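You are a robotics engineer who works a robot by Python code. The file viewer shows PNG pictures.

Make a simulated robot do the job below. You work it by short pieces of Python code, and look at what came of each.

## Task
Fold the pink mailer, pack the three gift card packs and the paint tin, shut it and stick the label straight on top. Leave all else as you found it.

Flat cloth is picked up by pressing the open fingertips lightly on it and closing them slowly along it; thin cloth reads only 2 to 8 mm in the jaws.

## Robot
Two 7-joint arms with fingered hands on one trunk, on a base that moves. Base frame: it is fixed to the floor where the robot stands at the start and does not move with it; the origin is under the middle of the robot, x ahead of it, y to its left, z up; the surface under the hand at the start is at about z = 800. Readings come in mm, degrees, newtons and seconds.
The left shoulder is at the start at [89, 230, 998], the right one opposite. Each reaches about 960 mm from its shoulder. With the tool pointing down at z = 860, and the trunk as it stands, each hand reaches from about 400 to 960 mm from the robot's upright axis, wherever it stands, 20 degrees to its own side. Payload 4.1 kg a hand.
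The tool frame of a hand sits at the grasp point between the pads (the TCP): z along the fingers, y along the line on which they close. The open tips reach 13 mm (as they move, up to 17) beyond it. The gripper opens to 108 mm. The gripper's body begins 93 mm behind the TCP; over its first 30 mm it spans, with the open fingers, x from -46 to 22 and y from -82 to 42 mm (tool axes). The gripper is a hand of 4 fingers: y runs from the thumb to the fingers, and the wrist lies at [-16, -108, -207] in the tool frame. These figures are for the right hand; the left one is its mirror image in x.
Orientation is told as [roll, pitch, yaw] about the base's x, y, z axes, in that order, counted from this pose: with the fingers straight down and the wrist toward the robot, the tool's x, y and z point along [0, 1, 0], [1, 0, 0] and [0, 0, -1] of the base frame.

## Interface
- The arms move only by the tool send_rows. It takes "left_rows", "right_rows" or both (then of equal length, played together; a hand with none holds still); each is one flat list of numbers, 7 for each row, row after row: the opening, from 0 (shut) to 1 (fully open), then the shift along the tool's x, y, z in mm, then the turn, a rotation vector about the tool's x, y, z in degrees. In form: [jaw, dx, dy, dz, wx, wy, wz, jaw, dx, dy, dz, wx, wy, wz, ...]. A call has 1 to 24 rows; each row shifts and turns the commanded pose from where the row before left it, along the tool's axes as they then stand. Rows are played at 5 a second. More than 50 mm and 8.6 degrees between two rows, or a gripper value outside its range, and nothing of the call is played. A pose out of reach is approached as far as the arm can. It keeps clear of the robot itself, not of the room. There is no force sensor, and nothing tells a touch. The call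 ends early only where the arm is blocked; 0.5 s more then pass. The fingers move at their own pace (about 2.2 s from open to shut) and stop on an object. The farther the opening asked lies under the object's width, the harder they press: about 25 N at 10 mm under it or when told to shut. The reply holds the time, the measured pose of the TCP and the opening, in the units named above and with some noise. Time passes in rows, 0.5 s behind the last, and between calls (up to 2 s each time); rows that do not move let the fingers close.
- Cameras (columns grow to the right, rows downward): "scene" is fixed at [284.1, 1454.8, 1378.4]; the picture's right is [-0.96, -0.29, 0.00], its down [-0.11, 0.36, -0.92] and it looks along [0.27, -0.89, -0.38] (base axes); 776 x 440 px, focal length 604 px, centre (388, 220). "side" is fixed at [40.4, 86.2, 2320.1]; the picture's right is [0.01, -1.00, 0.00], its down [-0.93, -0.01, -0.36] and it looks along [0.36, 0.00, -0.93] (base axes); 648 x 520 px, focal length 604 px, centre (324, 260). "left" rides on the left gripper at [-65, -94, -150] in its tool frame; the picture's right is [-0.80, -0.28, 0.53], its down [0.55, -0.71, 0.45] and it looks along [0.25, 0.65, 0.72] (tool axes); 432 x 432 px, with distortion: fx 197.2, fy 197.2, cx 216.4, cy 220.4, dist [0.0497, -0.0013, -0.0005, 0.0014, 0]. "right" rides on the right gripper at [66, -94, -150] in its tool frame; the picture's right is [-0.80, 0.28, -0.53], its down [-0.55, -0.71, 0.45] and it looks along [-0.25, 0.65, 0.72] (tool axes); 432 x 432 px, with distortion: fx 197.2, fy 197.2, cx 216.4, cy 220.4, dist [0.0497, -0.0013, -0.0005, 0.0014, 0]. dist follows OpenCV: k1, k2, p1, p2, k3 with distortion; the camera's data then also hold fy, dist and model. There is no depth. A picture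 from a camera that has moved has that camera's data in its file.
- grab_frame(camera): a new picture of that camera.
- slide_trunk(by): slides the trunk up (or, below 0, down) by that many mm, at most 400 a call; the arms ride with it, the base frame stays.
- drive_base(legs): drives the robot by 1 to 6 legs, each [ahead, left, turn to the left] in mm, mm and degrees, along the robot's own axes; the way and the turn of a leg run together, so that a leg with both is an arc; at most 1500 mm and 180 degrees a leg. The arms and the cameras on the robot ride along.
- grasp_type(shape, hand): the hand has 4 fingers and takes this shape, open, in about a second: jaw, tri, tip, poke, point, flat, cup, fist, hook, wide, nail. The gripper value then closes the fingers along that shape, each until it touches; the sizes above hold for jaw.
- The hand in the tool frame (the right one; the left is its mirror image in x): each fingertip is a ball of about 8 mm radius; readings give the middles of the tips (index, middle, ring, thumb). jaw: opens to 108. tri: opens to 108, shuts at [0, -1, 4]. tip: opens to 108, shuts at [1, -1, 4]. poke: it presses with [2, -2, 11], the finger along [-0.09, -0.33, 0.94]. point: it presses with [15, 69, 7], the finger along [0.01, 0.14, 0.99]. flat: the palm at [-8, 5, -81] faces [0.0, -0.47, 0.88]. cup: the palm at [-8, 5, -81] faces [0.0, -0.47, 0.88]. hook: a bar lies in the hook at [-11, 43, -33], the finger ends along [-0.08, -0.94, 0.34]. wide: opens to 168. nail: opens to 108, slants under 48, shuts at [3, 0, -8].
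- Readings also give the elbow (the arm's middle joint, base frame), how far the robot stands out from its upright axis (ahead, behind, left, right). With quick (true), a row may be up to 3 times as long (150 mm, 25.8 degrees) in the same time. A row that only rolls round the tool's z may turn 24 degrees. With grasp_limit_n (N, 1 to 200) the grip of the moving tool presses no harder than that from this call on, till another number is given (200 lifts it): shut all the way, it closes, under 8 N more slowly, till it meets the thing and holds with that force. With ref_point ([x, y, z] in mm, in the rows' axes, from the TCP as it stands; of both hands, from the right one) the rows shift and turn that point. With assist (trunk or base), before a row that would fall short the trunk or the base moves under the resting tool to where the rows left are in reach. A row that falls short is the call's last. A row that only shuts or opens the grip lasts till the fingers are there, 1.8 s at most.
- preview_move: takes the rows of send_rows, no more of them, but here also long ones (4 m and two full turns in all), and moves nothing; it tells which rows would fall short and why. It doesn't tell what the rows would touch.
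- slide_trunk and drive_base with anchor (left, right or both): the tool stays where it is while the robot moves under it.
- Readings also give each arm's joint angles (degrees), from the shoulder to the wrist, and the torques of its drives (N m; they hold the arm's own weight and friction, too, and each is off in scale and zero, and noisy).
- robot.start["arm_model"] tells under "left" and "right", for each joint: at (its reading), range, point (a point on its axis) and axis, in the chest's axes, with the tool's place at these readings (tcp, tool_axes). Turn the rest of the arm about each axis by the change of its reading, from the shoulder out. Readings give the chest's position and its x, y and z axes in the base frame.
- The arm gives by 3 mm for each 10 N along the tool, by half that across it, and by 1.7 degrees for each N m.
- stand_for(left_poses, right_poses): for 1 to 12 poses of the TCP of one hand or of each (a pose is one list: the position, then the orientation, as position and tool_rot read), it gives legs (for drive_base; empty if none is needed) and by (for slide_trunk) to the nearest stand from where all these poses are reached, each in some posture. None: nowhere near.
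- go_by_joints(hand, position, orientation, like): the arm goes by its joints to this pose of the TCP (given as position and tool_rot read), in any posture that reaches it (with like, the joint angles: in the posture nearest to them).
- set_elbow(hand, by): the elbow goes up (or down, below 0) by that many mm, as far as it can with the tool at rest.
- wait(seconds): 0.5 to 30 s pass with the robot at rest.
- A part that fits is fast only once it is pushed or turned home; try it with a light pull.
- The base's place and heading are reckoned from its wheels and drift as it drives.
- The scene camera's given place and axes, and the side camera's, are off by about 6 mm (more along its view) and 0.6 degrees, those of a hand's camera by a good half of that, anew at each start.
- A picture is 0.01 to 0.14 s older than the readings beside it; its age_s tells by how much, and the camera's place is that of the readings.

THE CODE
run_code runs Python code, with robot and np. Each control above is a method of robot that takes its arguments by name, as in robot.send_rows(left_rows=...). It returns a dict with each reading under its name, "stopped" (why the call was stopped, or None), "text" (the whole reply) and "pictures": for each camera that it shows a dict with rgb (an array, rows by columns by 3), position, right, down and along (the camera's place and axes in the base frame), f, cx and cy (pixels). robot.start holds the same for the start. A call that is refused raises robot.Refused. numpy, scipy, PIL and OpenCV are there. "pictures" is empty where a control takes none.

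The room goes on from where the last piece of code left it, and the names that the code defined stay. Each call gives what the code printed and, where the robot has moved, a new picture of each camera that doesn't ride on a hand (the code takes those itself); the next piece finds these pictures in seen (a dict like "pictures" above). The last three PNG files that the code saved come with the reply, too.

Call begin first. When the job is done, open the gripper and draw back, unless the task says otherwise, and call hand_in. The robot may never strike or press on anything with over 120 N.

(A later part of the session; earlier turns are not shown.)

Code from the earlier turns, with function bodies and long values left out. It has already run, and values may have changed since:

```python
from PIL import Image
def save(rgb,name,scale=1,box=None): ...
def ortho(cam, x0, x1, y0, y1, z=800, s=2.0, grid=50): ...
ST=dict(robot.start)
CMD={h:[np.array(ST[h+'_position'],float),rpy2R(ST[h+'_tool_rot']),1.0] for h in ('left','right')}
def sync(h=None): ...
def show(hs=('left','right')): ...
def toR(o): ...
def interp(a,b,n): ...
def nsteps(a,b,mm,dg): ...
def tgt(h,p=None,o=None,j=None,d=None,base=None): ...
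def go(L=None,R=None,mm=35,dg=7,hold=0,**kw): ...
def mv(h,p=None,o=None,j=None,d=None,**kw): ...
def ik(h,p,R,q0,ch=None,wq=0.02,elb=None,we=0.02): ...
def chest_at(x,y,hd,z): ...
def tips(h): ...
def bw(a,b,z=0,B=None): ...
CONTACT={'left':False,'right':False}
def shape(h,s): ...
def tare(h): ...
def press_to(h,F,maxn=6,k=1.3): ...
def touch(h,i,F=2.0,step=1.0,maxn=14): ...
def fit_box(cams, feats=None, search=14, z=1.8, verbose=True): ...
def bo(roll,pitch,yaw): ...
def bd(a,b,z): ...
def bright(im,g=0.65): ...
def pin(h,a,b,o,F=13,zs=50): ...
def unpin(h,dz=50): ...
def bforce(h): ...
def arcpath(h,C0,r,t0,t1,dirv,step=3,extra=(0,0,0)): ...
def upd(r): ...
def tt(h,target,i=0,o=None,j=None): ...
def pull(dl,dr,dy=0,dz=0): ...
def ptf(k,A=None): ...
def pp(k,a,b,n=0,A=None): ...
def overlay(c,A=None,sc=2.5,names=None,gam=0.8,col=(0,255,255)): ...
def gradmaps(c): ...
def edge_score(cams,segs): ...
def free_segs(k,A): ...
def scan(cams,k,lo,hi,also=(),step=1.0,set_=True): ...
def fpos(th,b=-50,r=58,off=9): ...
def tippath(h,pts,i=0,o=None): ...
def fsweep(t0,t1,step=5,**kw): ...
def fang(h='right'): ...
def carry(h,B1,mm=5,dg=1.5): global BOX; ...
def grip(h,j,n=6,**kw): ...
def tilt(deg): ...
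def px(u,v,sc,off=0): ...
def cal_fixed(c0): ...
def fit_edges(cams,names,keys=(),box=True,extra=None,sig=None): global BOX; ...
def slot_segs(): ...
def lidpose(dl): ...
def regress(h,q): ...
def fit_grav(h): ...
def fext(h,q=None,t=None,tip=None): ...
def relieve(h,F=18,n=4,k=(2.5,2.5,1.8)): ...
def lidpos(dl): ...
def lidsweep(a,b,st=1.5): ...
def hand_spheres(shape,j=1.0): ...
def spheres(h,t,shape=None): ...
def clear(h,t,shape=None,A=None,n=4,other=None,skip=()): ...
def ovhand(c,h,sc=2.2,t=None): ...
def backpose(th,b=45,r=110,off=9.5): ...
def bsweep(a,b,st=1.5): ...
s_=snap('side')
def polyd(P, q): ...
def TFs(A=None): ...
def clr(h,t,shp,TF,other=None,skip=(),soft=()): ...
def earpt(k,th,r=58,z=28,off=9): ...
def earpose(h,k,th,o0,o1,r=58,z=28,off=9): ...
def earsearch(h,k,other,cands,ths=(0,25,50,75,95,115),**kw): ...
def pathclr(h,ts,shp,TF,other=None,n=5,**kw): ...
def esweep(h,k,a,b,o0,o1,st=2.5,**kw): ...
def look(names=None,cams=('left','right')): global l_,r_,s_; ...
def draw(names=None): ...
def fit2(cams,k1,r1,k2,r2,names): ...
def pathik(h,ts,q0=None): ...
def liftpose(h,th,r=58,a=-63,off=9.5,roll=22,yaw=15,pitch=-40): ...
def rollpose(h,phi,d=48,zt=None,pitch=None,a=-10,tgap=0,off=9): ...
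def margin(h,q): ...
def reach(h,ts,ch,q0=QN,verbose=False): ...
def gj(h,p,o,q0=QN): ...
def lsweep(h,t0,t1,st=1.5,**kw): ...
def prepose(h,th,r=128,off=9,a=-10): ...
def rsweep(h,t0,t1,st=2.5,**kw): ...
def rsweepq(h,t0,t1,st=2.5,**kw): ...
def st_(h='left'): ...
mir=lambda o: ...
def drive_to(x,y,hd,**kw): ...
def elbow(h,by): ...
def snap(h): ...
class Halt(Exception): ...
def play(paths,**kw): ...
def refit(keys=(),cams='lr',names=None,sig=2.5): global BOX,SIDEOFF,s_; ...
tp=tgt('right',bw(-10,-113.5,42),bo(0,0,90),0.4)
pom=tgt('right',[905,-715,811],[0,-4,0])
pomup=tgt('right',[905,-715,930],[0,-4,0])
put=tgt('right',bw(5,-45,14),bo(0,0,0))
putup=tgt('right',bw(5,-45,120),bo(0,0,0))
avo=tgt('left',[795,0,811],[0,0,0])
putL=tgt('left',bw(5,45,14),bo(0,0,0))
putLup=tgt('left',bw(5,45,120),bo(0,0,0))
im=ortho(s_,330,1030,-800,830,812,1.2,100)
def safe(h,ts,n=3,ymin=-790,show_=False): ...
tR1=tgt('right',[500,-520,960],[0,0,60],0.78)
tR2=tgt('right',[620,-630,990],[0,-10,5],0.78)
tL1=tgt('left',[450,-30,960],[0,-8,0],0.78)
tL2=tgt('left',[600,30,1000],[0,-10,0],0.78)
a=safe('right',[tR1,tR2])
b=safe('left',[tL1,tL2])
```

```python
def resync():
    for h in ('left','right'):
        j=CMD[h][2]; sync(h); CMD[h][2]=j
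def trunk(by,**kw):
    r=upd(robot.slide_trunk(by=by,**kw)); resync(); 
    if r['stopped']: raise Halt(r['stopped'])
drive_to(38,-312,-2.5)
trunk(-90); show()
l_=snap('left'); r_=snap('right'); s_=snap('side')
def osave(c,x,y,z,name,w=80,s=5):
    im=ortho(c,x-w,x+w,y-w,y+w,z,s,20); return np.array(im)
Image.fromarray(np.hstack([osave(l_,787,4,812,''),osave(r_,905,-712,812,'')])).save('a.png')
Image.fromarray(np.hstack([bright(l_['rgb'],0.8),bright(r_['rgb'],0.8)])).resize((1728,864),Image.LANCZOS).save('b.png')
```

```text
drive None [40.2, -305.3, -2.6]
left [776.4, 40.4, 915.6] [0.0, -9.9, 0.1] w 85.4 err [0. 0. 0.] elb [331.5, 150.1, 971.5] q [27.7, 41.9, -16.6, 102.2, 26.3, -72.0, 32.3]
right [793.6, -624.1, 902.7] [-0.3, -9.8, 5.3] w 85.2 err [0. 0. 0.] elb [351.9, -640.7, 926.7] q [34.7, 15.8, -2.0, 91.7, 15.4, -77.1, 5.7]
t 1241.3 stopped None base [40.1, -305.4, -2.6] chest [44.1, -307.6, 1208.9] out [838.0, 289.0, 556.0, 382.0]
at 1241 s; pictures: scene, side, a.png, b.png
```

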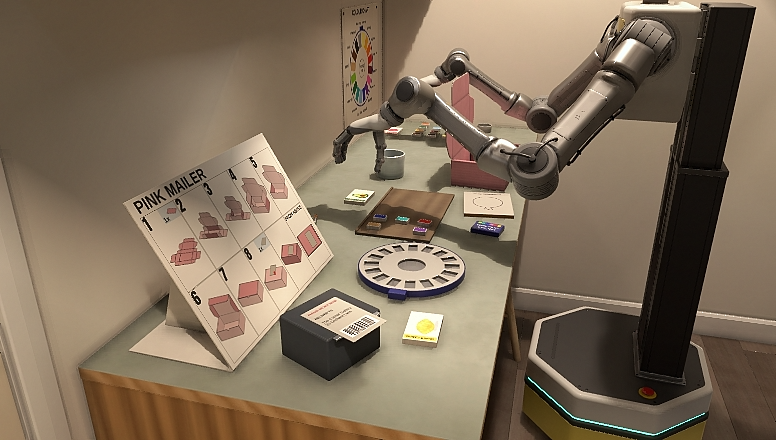

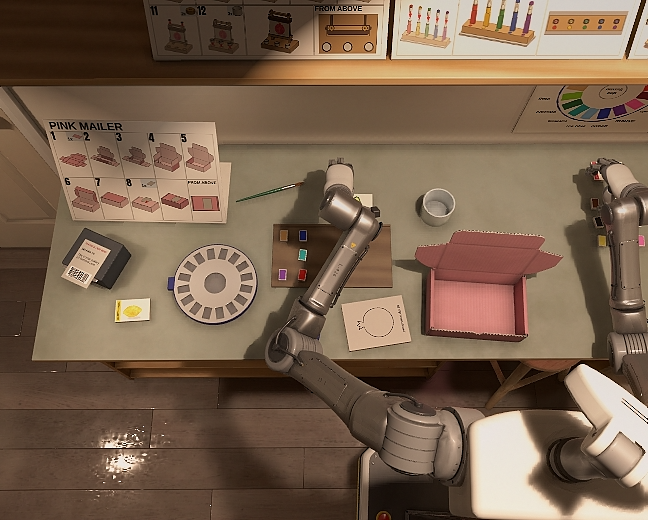

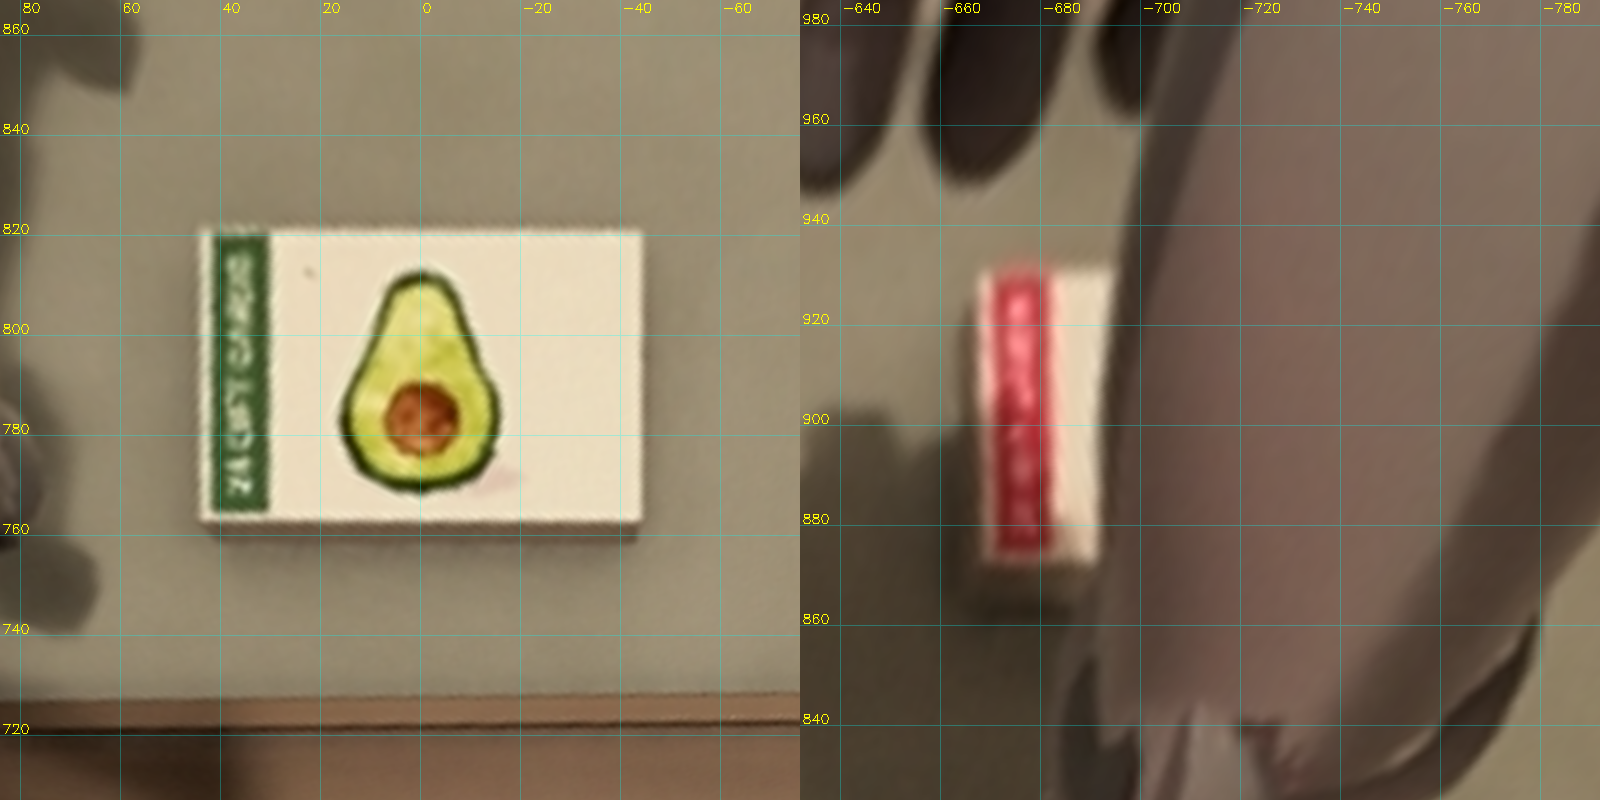

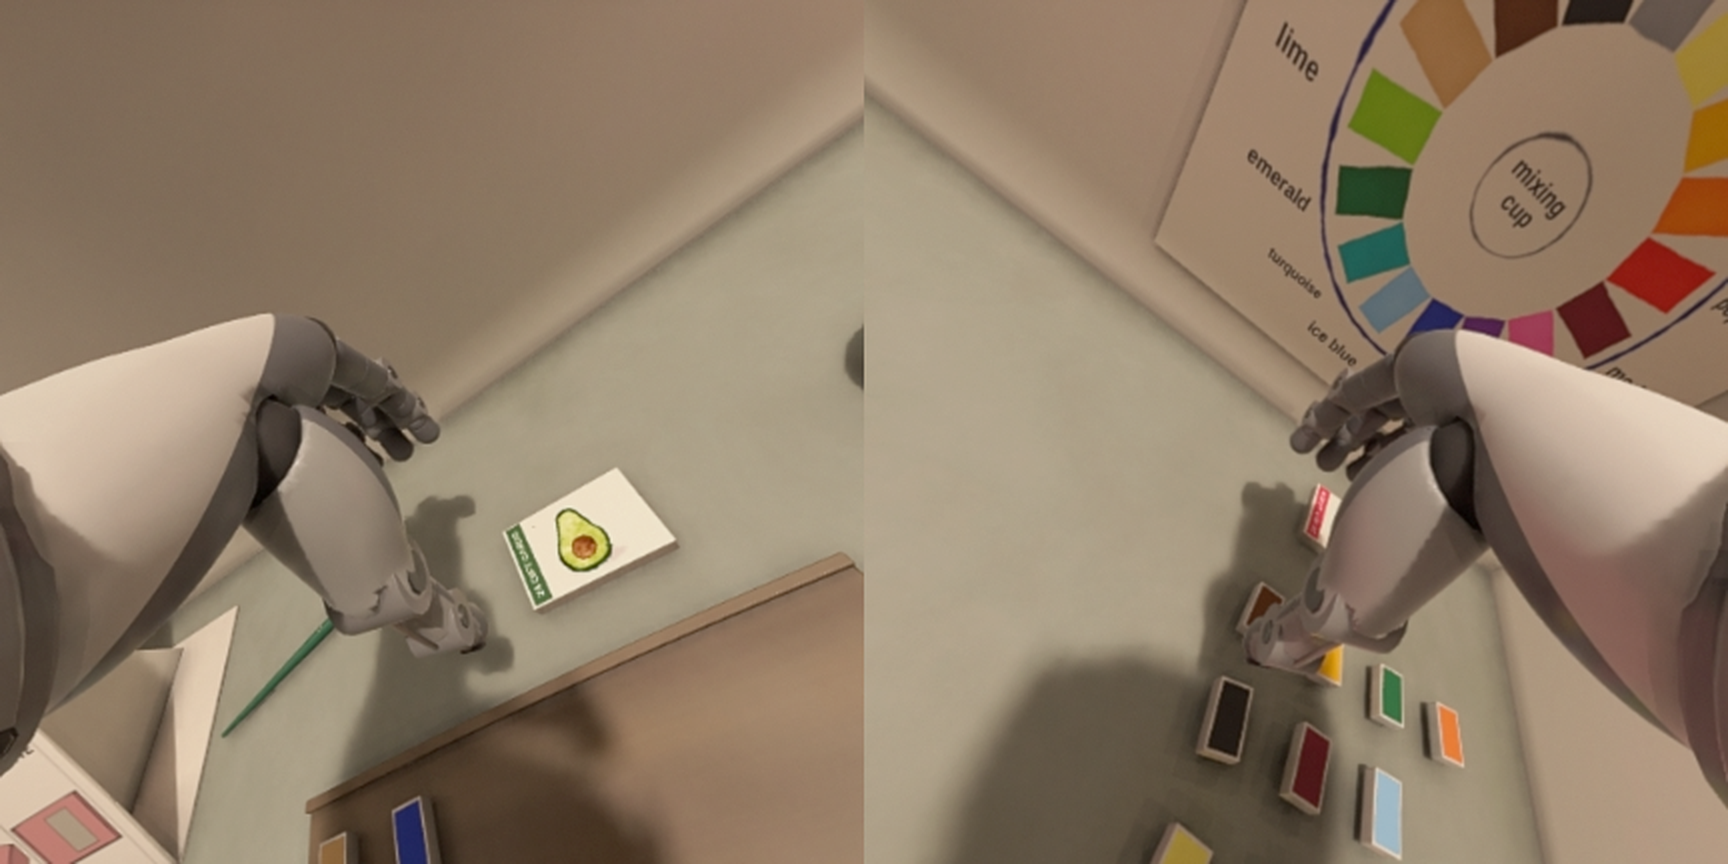

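```python
tR=tgt('right',[902,-705,860],[0,-3,0],0.71); tL=tgt('left',[792,-7,860],[0,-3,0],0.71)
tR0=tgt('right',[880,-730,900],[0,-5,0],0.71)
if safe('right',[tR0,tR]) and safe('left',[tL]):
    go(L=tL); go(R=tR0,mm=20); 
    r0=snap('right')
    go(R=tR,mm=20); go(L=tL,R=tR); show()
    l_=snap('left'); r_=snap('right')
    Image.fromarray(np.hstack([osave(l_,787,4,812,''),osave(r0,905,-712,812,'')])).save('a.png')
    Image.fromarray(np.hstack([osave(r_,905,-712,812,''),osave(r_,905,-712,800,'')])).save('b.png')
```

```text
right margin (38, [57, 21, -4, 40, 24, -56, -1]) elbow y -665 q6 [-73, -70, -64, -62, -59, -56]
left margin (42, [31, 38, -21, 95, 25, -73, 33]) elbow y 0 q6 [-72, -72, -72]
left [792.9, -7.6, 860.1] [-0.3, -3.2, 0.0] w 78.0 err [ 0.9 -0.6  0.1] elb [357.7, 112.8, 963.2] q [32.1, 35.9, -22.3, 92.9, 25.0, -72.9, 32.9]
right [900.2, -704.5, 859.5] [0.3, -2.9, -0.3] w 77.7 err [-1.8  0.5 -0.5] elb [446.0, -641.8, 1041.8] q [55.5, 21.1, -3.2, 43.5, 22.5, -58.6, 0.2]
t 1247.8 stopped None base [40.1, -305.4, -2.6] chest [45.6, -308.7, 1208.2] out [953.0, 289.0, 516.0, 418.0]
at 1248 s; pictures: scene, side, a.png, b.png
```

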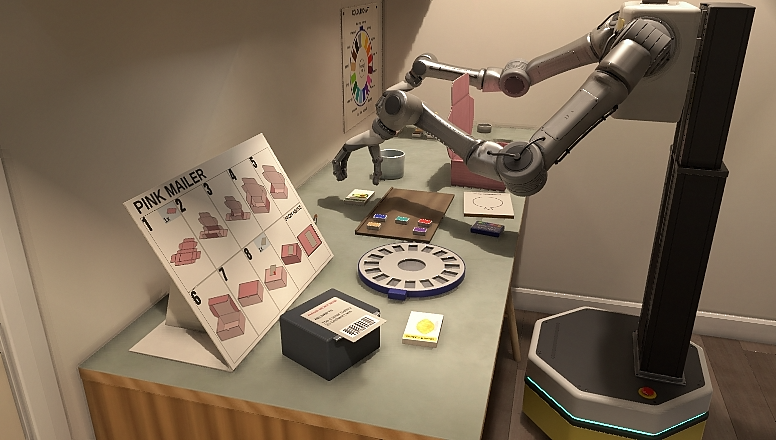

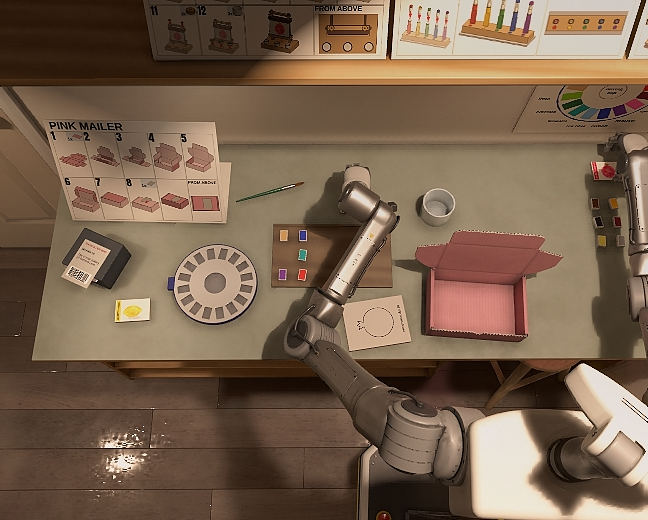

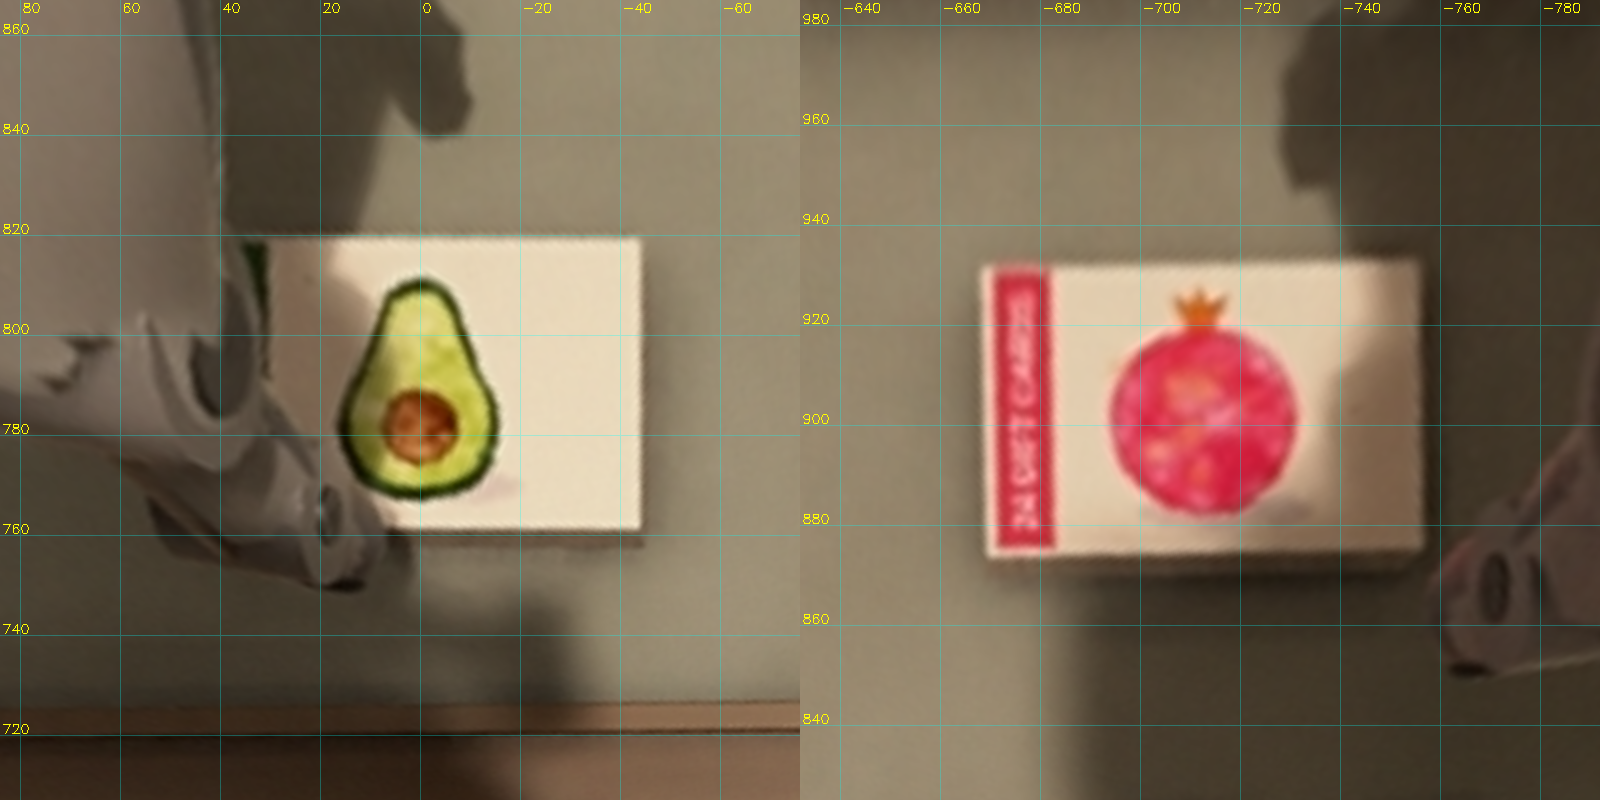

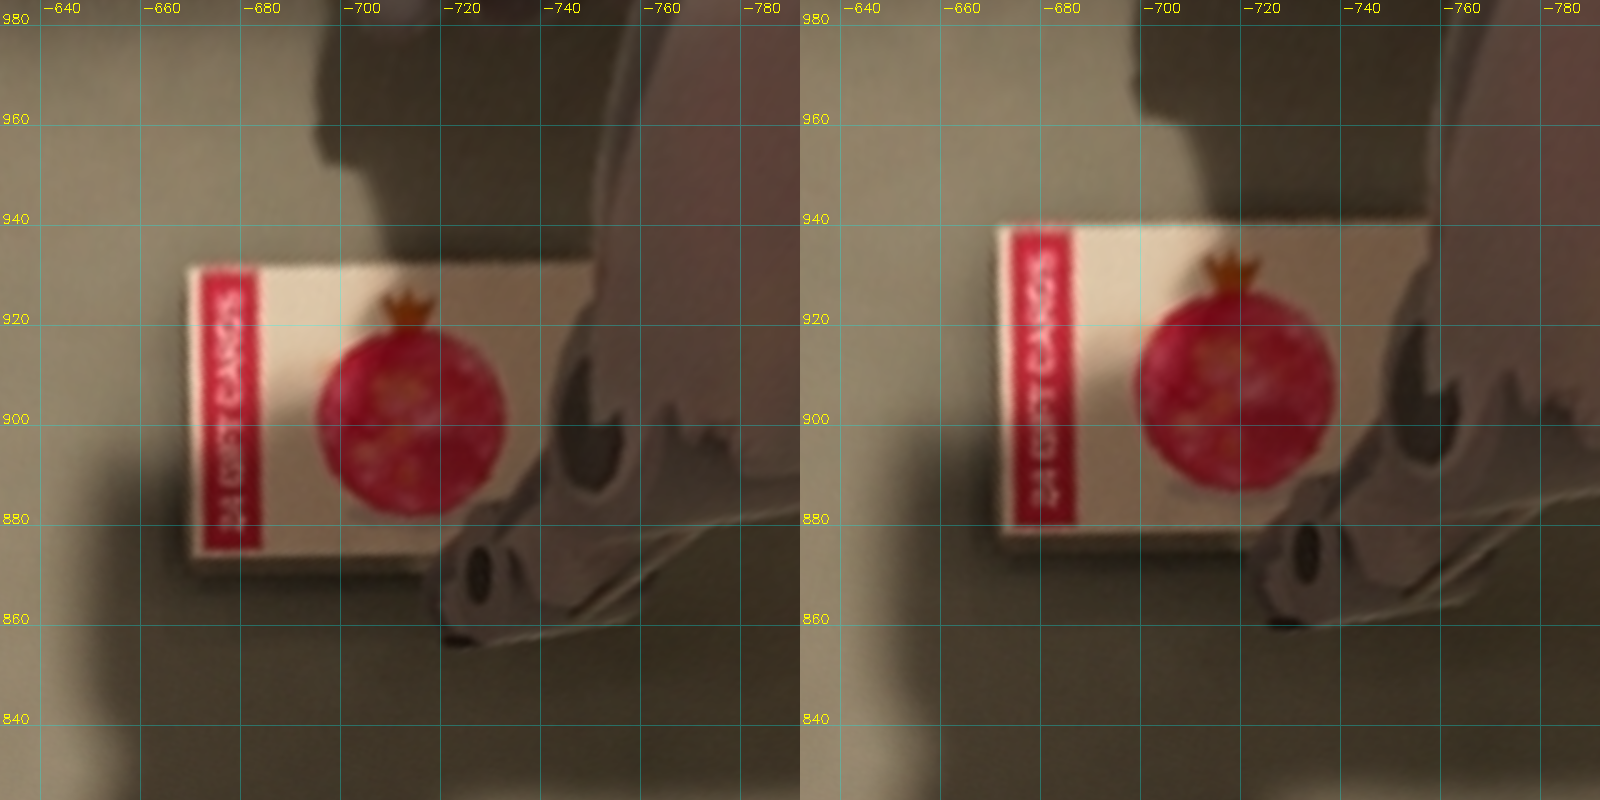

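```python
for h in ('left','right'):
    shape(h,'tri'); grip(h,0.71); print(h,ST[h+'_fingertips'],ST[h+'_gripper_width'])
def down_to(h,p,o,zt=809.5,F=2.5,maxn=6):
    # p: xy of TCP; go down until tips lightly meet the surface
    R=toR(o); ft=np.array(ST[h+'_fingertips'])[[0,1,3]]; low=(ft@R.T)[:,2].min()
    mv(h,[p[0],p[1],zt+14-low],o,mm=12); mv(h,d=[0,0,0]); mv(h,[p[0],p[1],zt+2-low],mm=4); mv(h,d=[0,0,0])
    f0=fext(h,tip=0); CONTACT[h]=True
    for k in range(maxn):
        mv(h,d=[0,0,-1.2]); f=fext(h,tip=0)-f0; z=[round(float(t[2]),1) for t in tips(h)]
        print(h,k,f.round(1),z)
        if f[2]>F: break
    return f
down_to('left',[791,-1],[0,-1,0])
```

```text
left [[-8.3, 46.4, 4.6], [8.7, 45.7, 4.3], [26.4, -7.6, -59.8], [5.2, -44.9, 2.7]] 76.5
right [[9.3, 46.4, 4.6], [-8.8, 46.6, 3.9], [-27.1, -7.6, -59.6], [-4.8, -45.6, 3.2]] 80.1
left 0 [ 0.7 -1.2 -0.6] [810.7, 811.0, 874.2, 811.2]
left 1 [-0.1 -0.4  0.5] [809.7, 809.9, 873.2, 810.3]
left 2 [-3.7  0.5  6. ] [809.4, 809.6, 872.9, 810.0]
at 1259 s; pictures: scene, side
```

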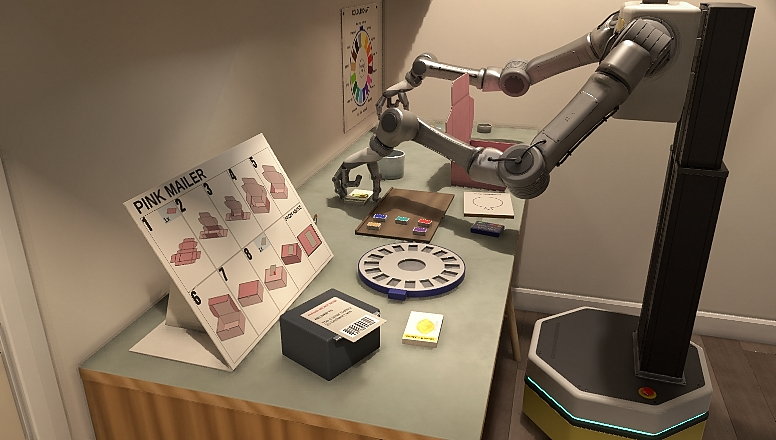

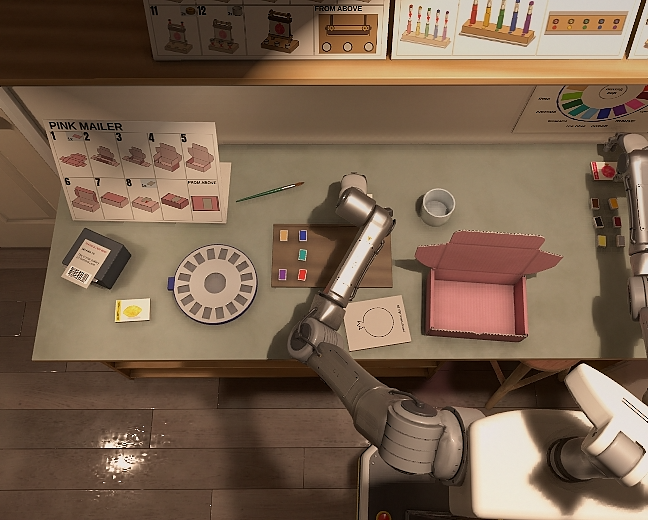

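```python
mv('left',d=[0,0,0.9])
print(grip('left',0.4,grasp_limit_n=12), ST['left_fingertips'], fext('left',tip=0))
mv('left',d=[0,0,20],mm=5); print(ST['left_gripper_width'])
l_=snap('left'); save(bright(l_['rgb'],0.8),'a.png',4,(130,130,400,380))
```

```text
51.6 [[-8.9, 32.2, 3.9], [9.3, 33.0, 3.8], [26.9, -5.4, -71.4], [3.6, -37.2, 3.5]] [-2.5  0.4  4.5]
51.4
at 1264 s; pictures: scene, side, a.png
```

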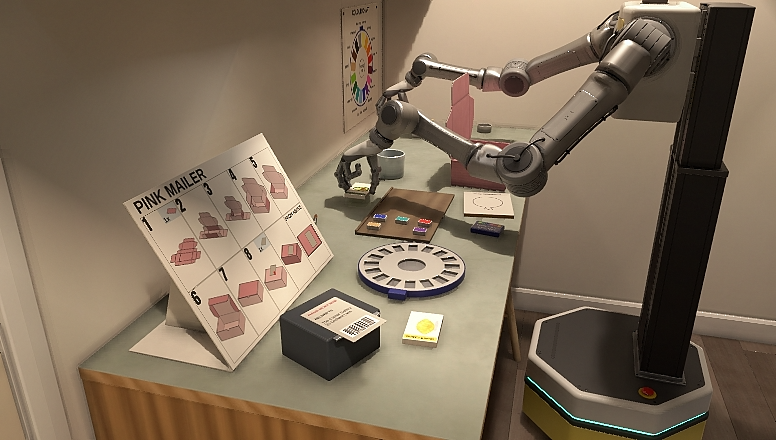

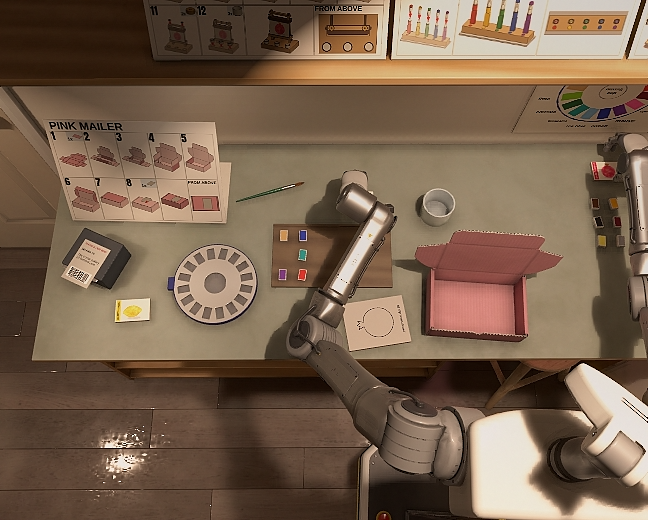

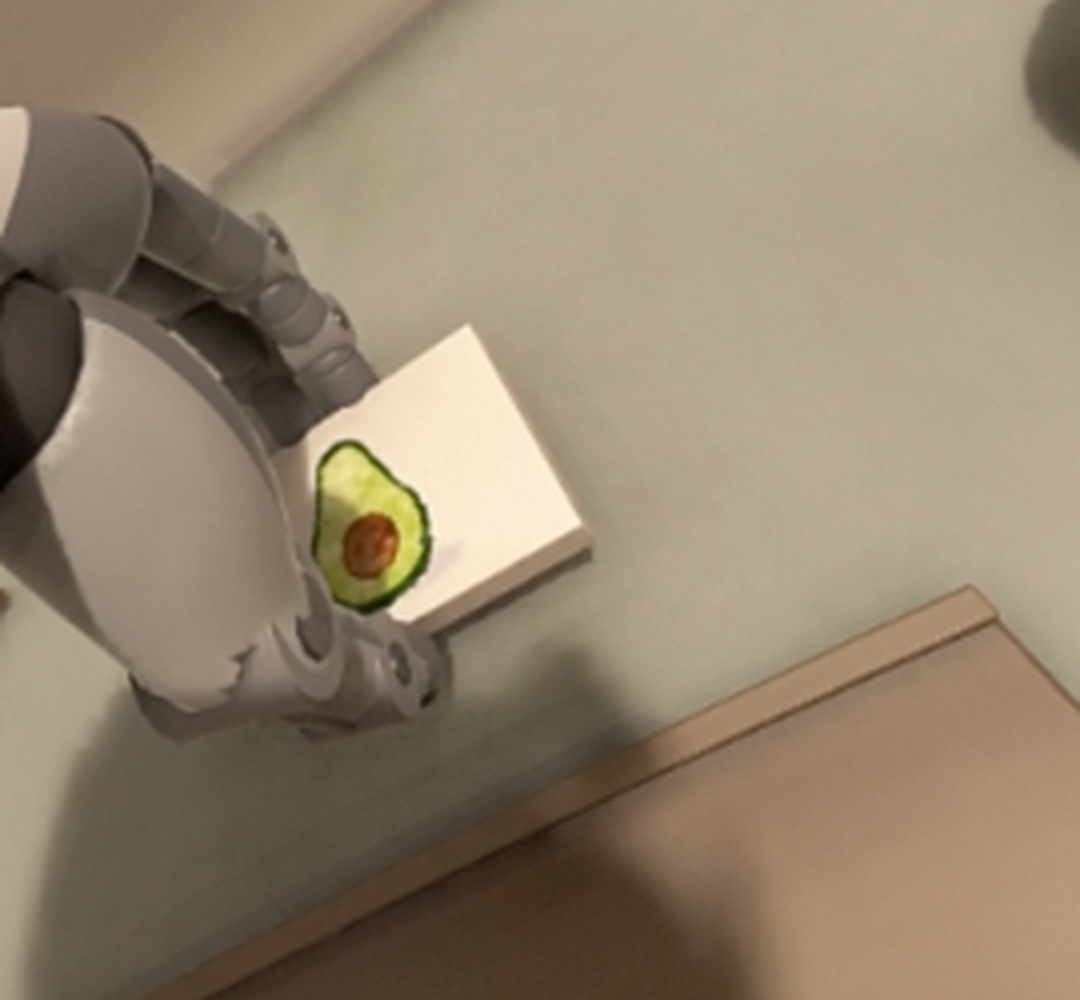

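```python
CONTACT['left']=False
mv('left',d=[0,0,70],mm=10)
down_to('right',[903,-712],[0,-1,1],zt=809)
mv('right',d=[0,0,0.9])
print(grip('right',0.4,grasp_limit_n=12), ST['right_fingertips'], fext('right',tip=0))
mv('right',d=[0,0,20],mm=5); print(ST['right_gripper_width'])
r_=snap('right'); l_=snap('left'); save(bright(r_['rgb'],0.8),'a.png',4,(32,130,302,380)); save(bright(l_['rgb'],0.8),'b.png',4,(130,130,400,380))
```

```text
right 0 [ 1.2 -0.2 -0.6] [812.7, 813.4, 876.2, 812.9]
right 1 [0.3 0.3 0.4] [809.5, 810.2, 873.0, 809.7]
right 2 [0.5 0.5 0.1] [809.4, 810.2, 872.9, 809.6]
right 3 [1.1 0.5 1.5] [809.4, 810.2, 872.9, 809.6]
right 4 [-0.2  0.4  2.4] [807.8, 808.4, 871.1, 808.0]
right 5 [-0.9  1.4  3.3] [808.0, 808.7, 871.5, 809.2]
51.9 [[9.6, 32.9, 3.8], [-8.7, 32.0, 4.5], [-27.7, -4.7, -70.7], [-3.9, -37.2, 3.2]] [-1.9 -0.1  3.4]
51.2
at 1280 s; pictures: scene, side, a.png, b.png
```

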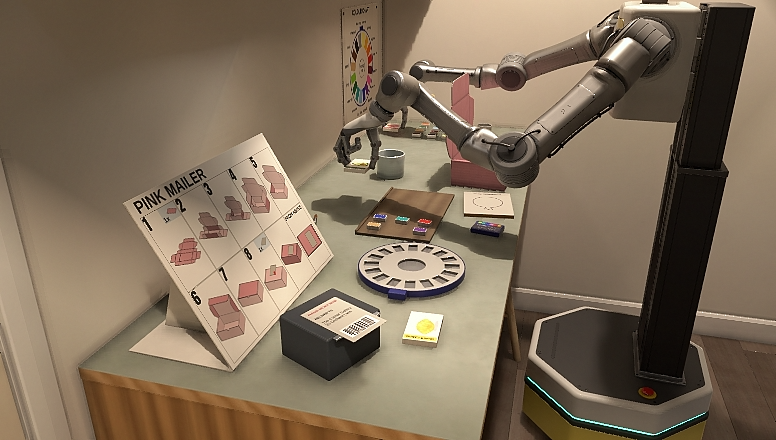

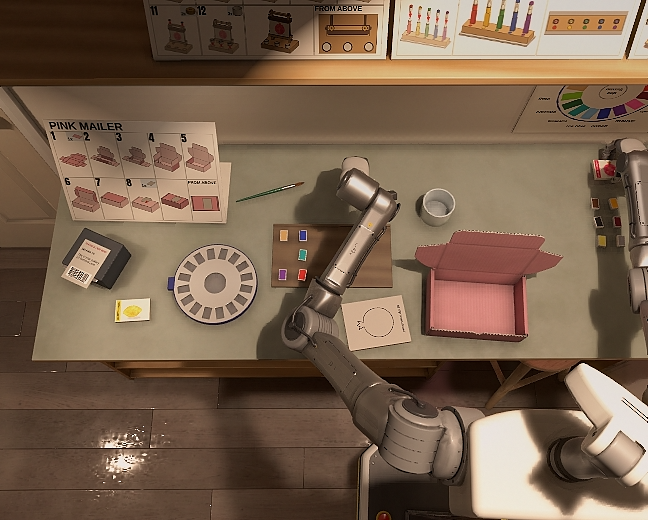

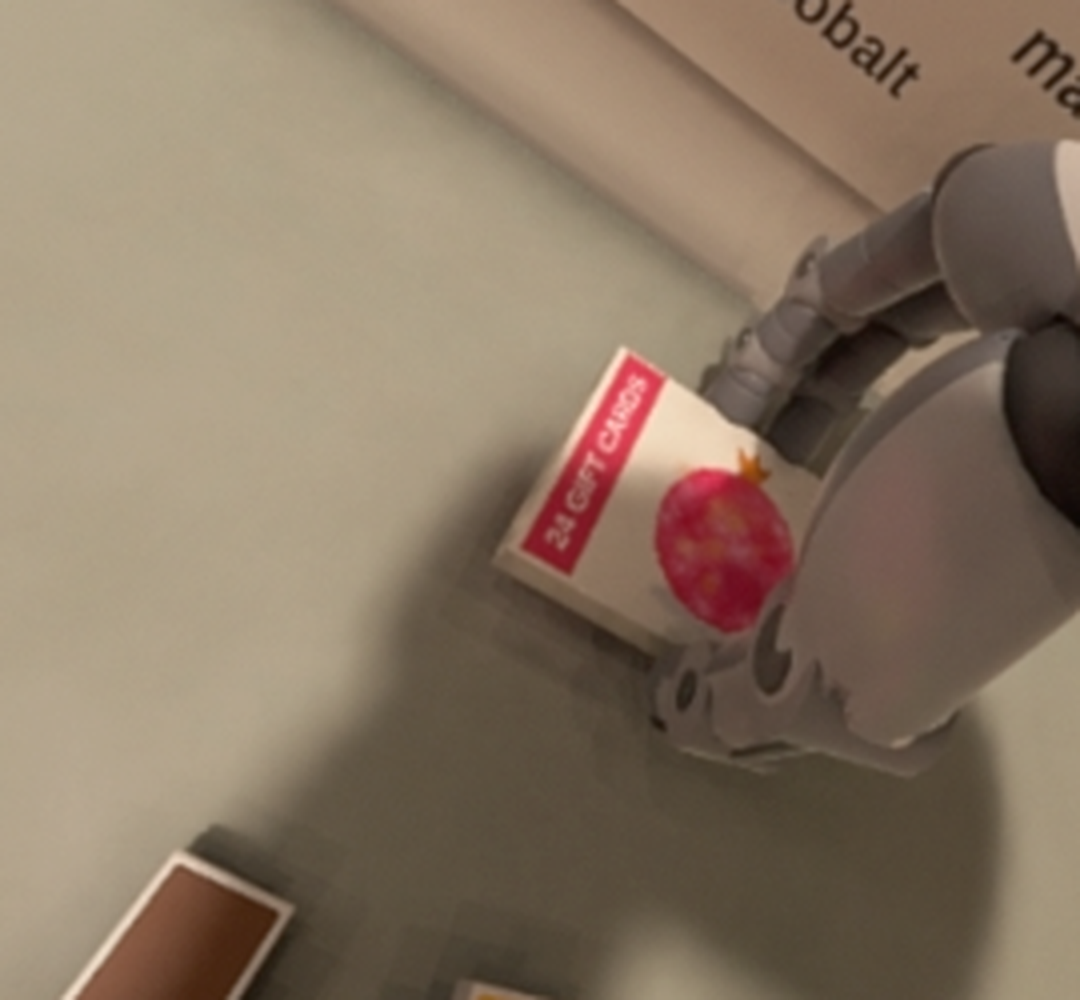

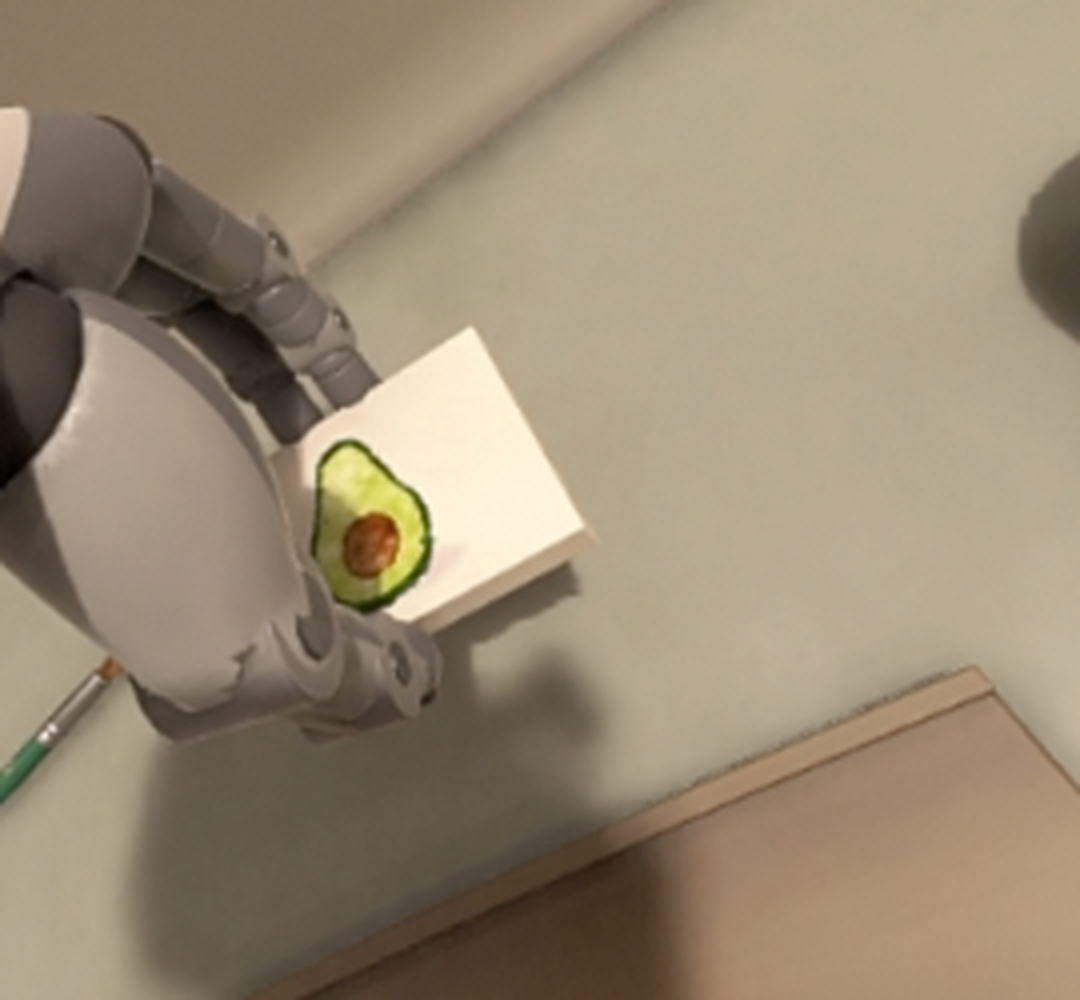

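```python
CONTACT['right']=False
mv('right',d=[-10,10,45],mm=10)
trunk(90)
drive_to(-110,-300,-2.6)
show()
def okpath(h,ts,shp,mn=8,other=None,**kw):
    pc=pathclr(h,[CMD[h]]+ts,shp,TFs(),other,n=6); print(pc)
    return safe(h,ts,**kw) and min(pc)[0]>=mn
tR1=tgt('right',[470,-600,925],[0,-3,5]); tR2=tgt('right',bw(-18,-200,120),bo(0,-3,0))
tL1=tgt('left',[480,-10,930],[0,-3,0])
if okpath('right',[tR1,tR2],'tri') and okpath('left',[tL1],'tri'):
    go(L=tL1,mm=20); go(R=tR1,mm=20); go(R=tR2,mm=20); show()
    refit()
```

```text
drive None [-111.9, -303.2, -2.1]
left [638.2, 8.9, 992.1] [0.0, -1.1, 0.7] w 51.4 err [0. 0. 0.] elb [218.8, 126.5, 1075.2] q [35.5, 38.1, -20.8, 95.0, 29.3, -79.7, 32.8]
right [742.0, -692.8, 965.2] [0.0, -1.1, 1.3] w 51.2 err [0. 0. 0.] elb [298.3, -638.7, 1132.7] q [55.6, 21.3, -2.0, 47.0, 22.4, -64.1, -1.1]
t 1286.4 stopped None base [-111.9, -303.2, -2.1] chest [-105.5, -302.8, 1296.7] out [940.0, 289.0, 525.0, 418.0]
[(111, 'table', 'tT'), (52, 'dR', 'iPIP')]
right margin (24, [12, 1, -16, 117, -9, -90, 18]) elbow y -642 q6 [-77, -84, -88, -89, -90, -90]
[(109, 'dL', 'iPIP')]
left margin (22, [12, 38, -21, 122, 17, -81, 40]) elbow y 0 q6 [-81, -81, -81]
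left [479.1, -9.8, 928.9] [0.0, -3.0, -0.2] w 51.7 err [-0.9  0.2 -1.1] elb [81.8, 154.0, 1003.8] q [11.5, 38.5, -20.5, 122.0, 17.6, -81.2, 39.6]
right [458.9, -498.8, 920.1] [-0.3, -3.2, -2.6] w 51.4 err [-0.  -1.   0.1] elb [74.2, -620.1, 941.1] q [14.3, 12.8, -24.7, 118.8, -3.1, -90.9, 31.4]
t 1296.6 stopped None base [-111.7, -303.2, -2.1] chest [-109.6, -301.8, 1295.4] out [648.0, 289.0, 548.0, 376.0]
edgefit [ 486.3 -295.9   -3.3] {} 7.94
edgefit [ 488.1 -298.7   -3.5] {} 2.53
side offset change [ 1.7 -2.9  0. ]
at 1297 s; pictures: scene, side, a.png, b.png
```

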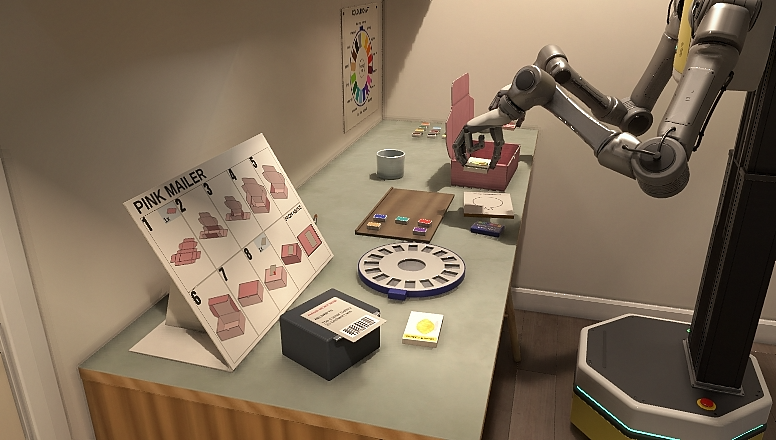

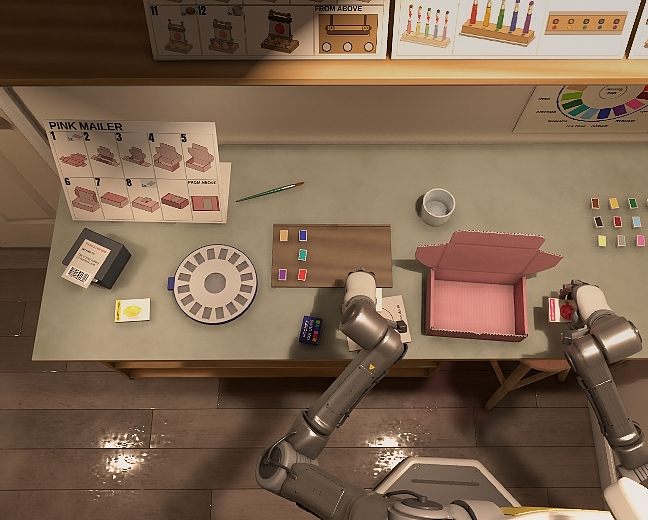

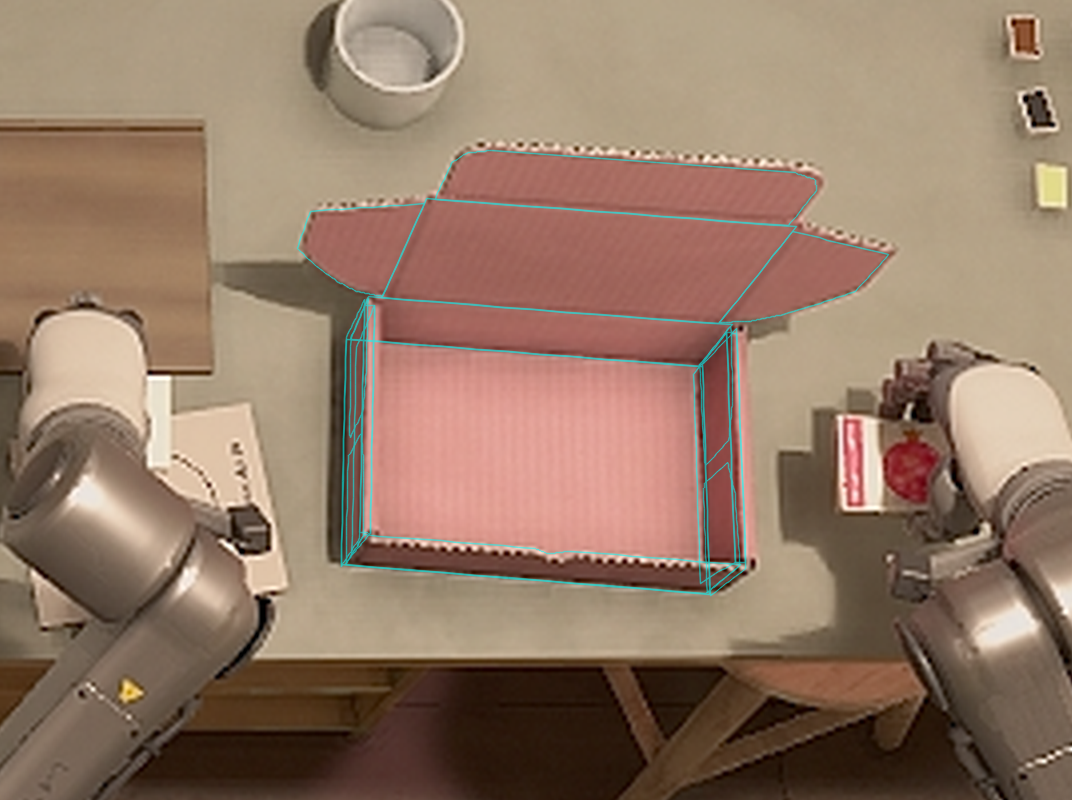

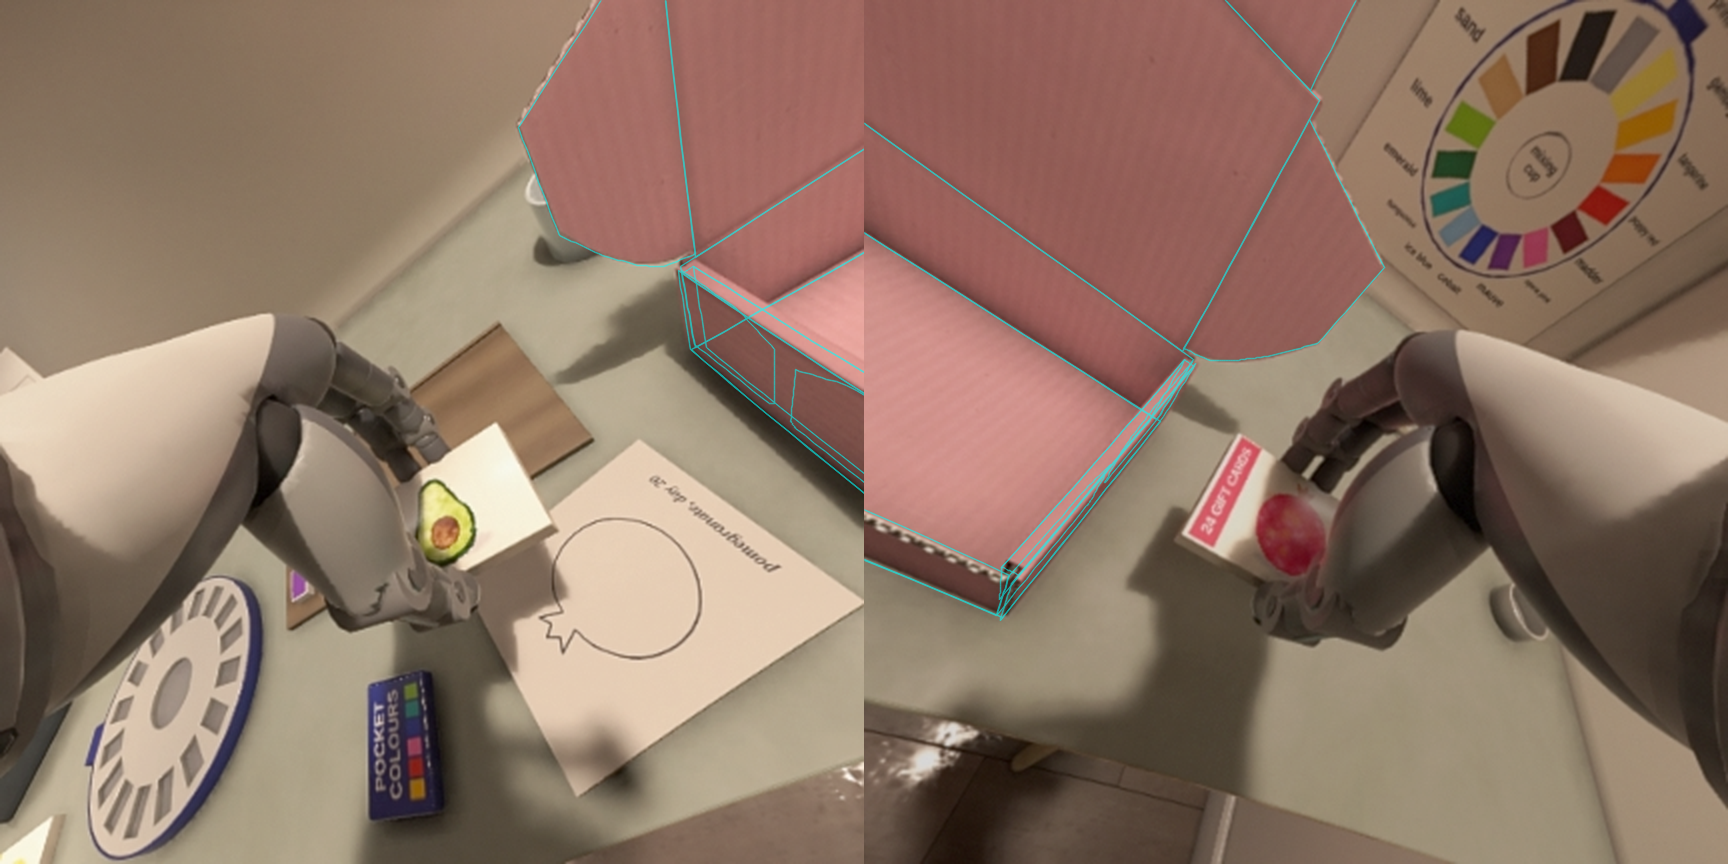

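```python
def place(h,a,b,zt,yaw=0,jopen=0.62,pitch=-1,F=2.5):
    o=bo(0,pitch,yaw); R=toR(o); ft=np.array(ST[h+'_fingertips'])[[0,1,3]]; low=(ft@R.T)[:,2].min()
    t1=tgt(h,bw(a-10,b,118),o); t2=tgt(h,bw(a,b,zt-800+14-low),o); t3=tgt(h,bw(a,b,zt-800+2.5-low),o)
    if not okpath(h,[t1,t2],'tri',mn=3): raise Halt('path')
    play({h:interp(CMD[h],t1,nsteps(CMD[h],t1,18,5))}); play({h:interp(t1,t2,9)}); mv(h,d=[0,0,0]); play({h:interp(t2,t3,3)}); mv(h,d=[0,0,0])
    f0=fext(h,tip=0); CONTACT[h]=True
    for k in range(9):
        mv(h,d=[0,0,-1.2]); f=fext(h,tip=0)-f0
        print(k,f.round(1),[round(float(t[2]),1) for t in tips(h)])
        if f[2]>F: break
    mv(h,d=[0,0,0.6]); grip(h,jopen,n=3); CONTACT[h]=False
    mv(h,d=[0,0,20],mm=7); mv(h,bw(a-10,b,118),mm=15)
place('right',3,-47,810.7); show()
look(names=[])
```

```text
[(31, 'oR', 'tT'), (14, 'base', 'tT')]
right margin (21, [23, -1, -35, 104, -13, -94, 41]) elbow y -579 q6 [-92, -93, -93, -88, -84, -79]
0 [1.1 0.  1.3] [811.2, 811.1, 885.7, 812.3]
1 [-1.  -0.9  3. ] [810.9, 810.9, 885.6, 812.5]
left [478.8, -9.7, 930.1] [0.0, -3.0, -0.2] w 51.3 err [-1.2  0.3  0.1] elb [77.6, 156.1, 1004.1] q [11.5, 38.5, -20.5, 122.0, 17.6, -81.2, 39.6]
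right [476.9, -344.0, 917.8] [0.1, -1.2, -3.4] w 66.9 err [-1.3  1.2 -0.2] elb [167.7, -591.1, 978.3] q [30.0, 11.7, -47.5, 107.3, -2.0, -95.6, 57.6]
t 1312.8 stopped None base [-111.7, -303.2, -2.1] chest [-110.7, -301.7, 1296.2] out [666.0, 289.0, 548.0, 346.0]
at 1313 s; pictures: scene, side, a.png, b.png
```

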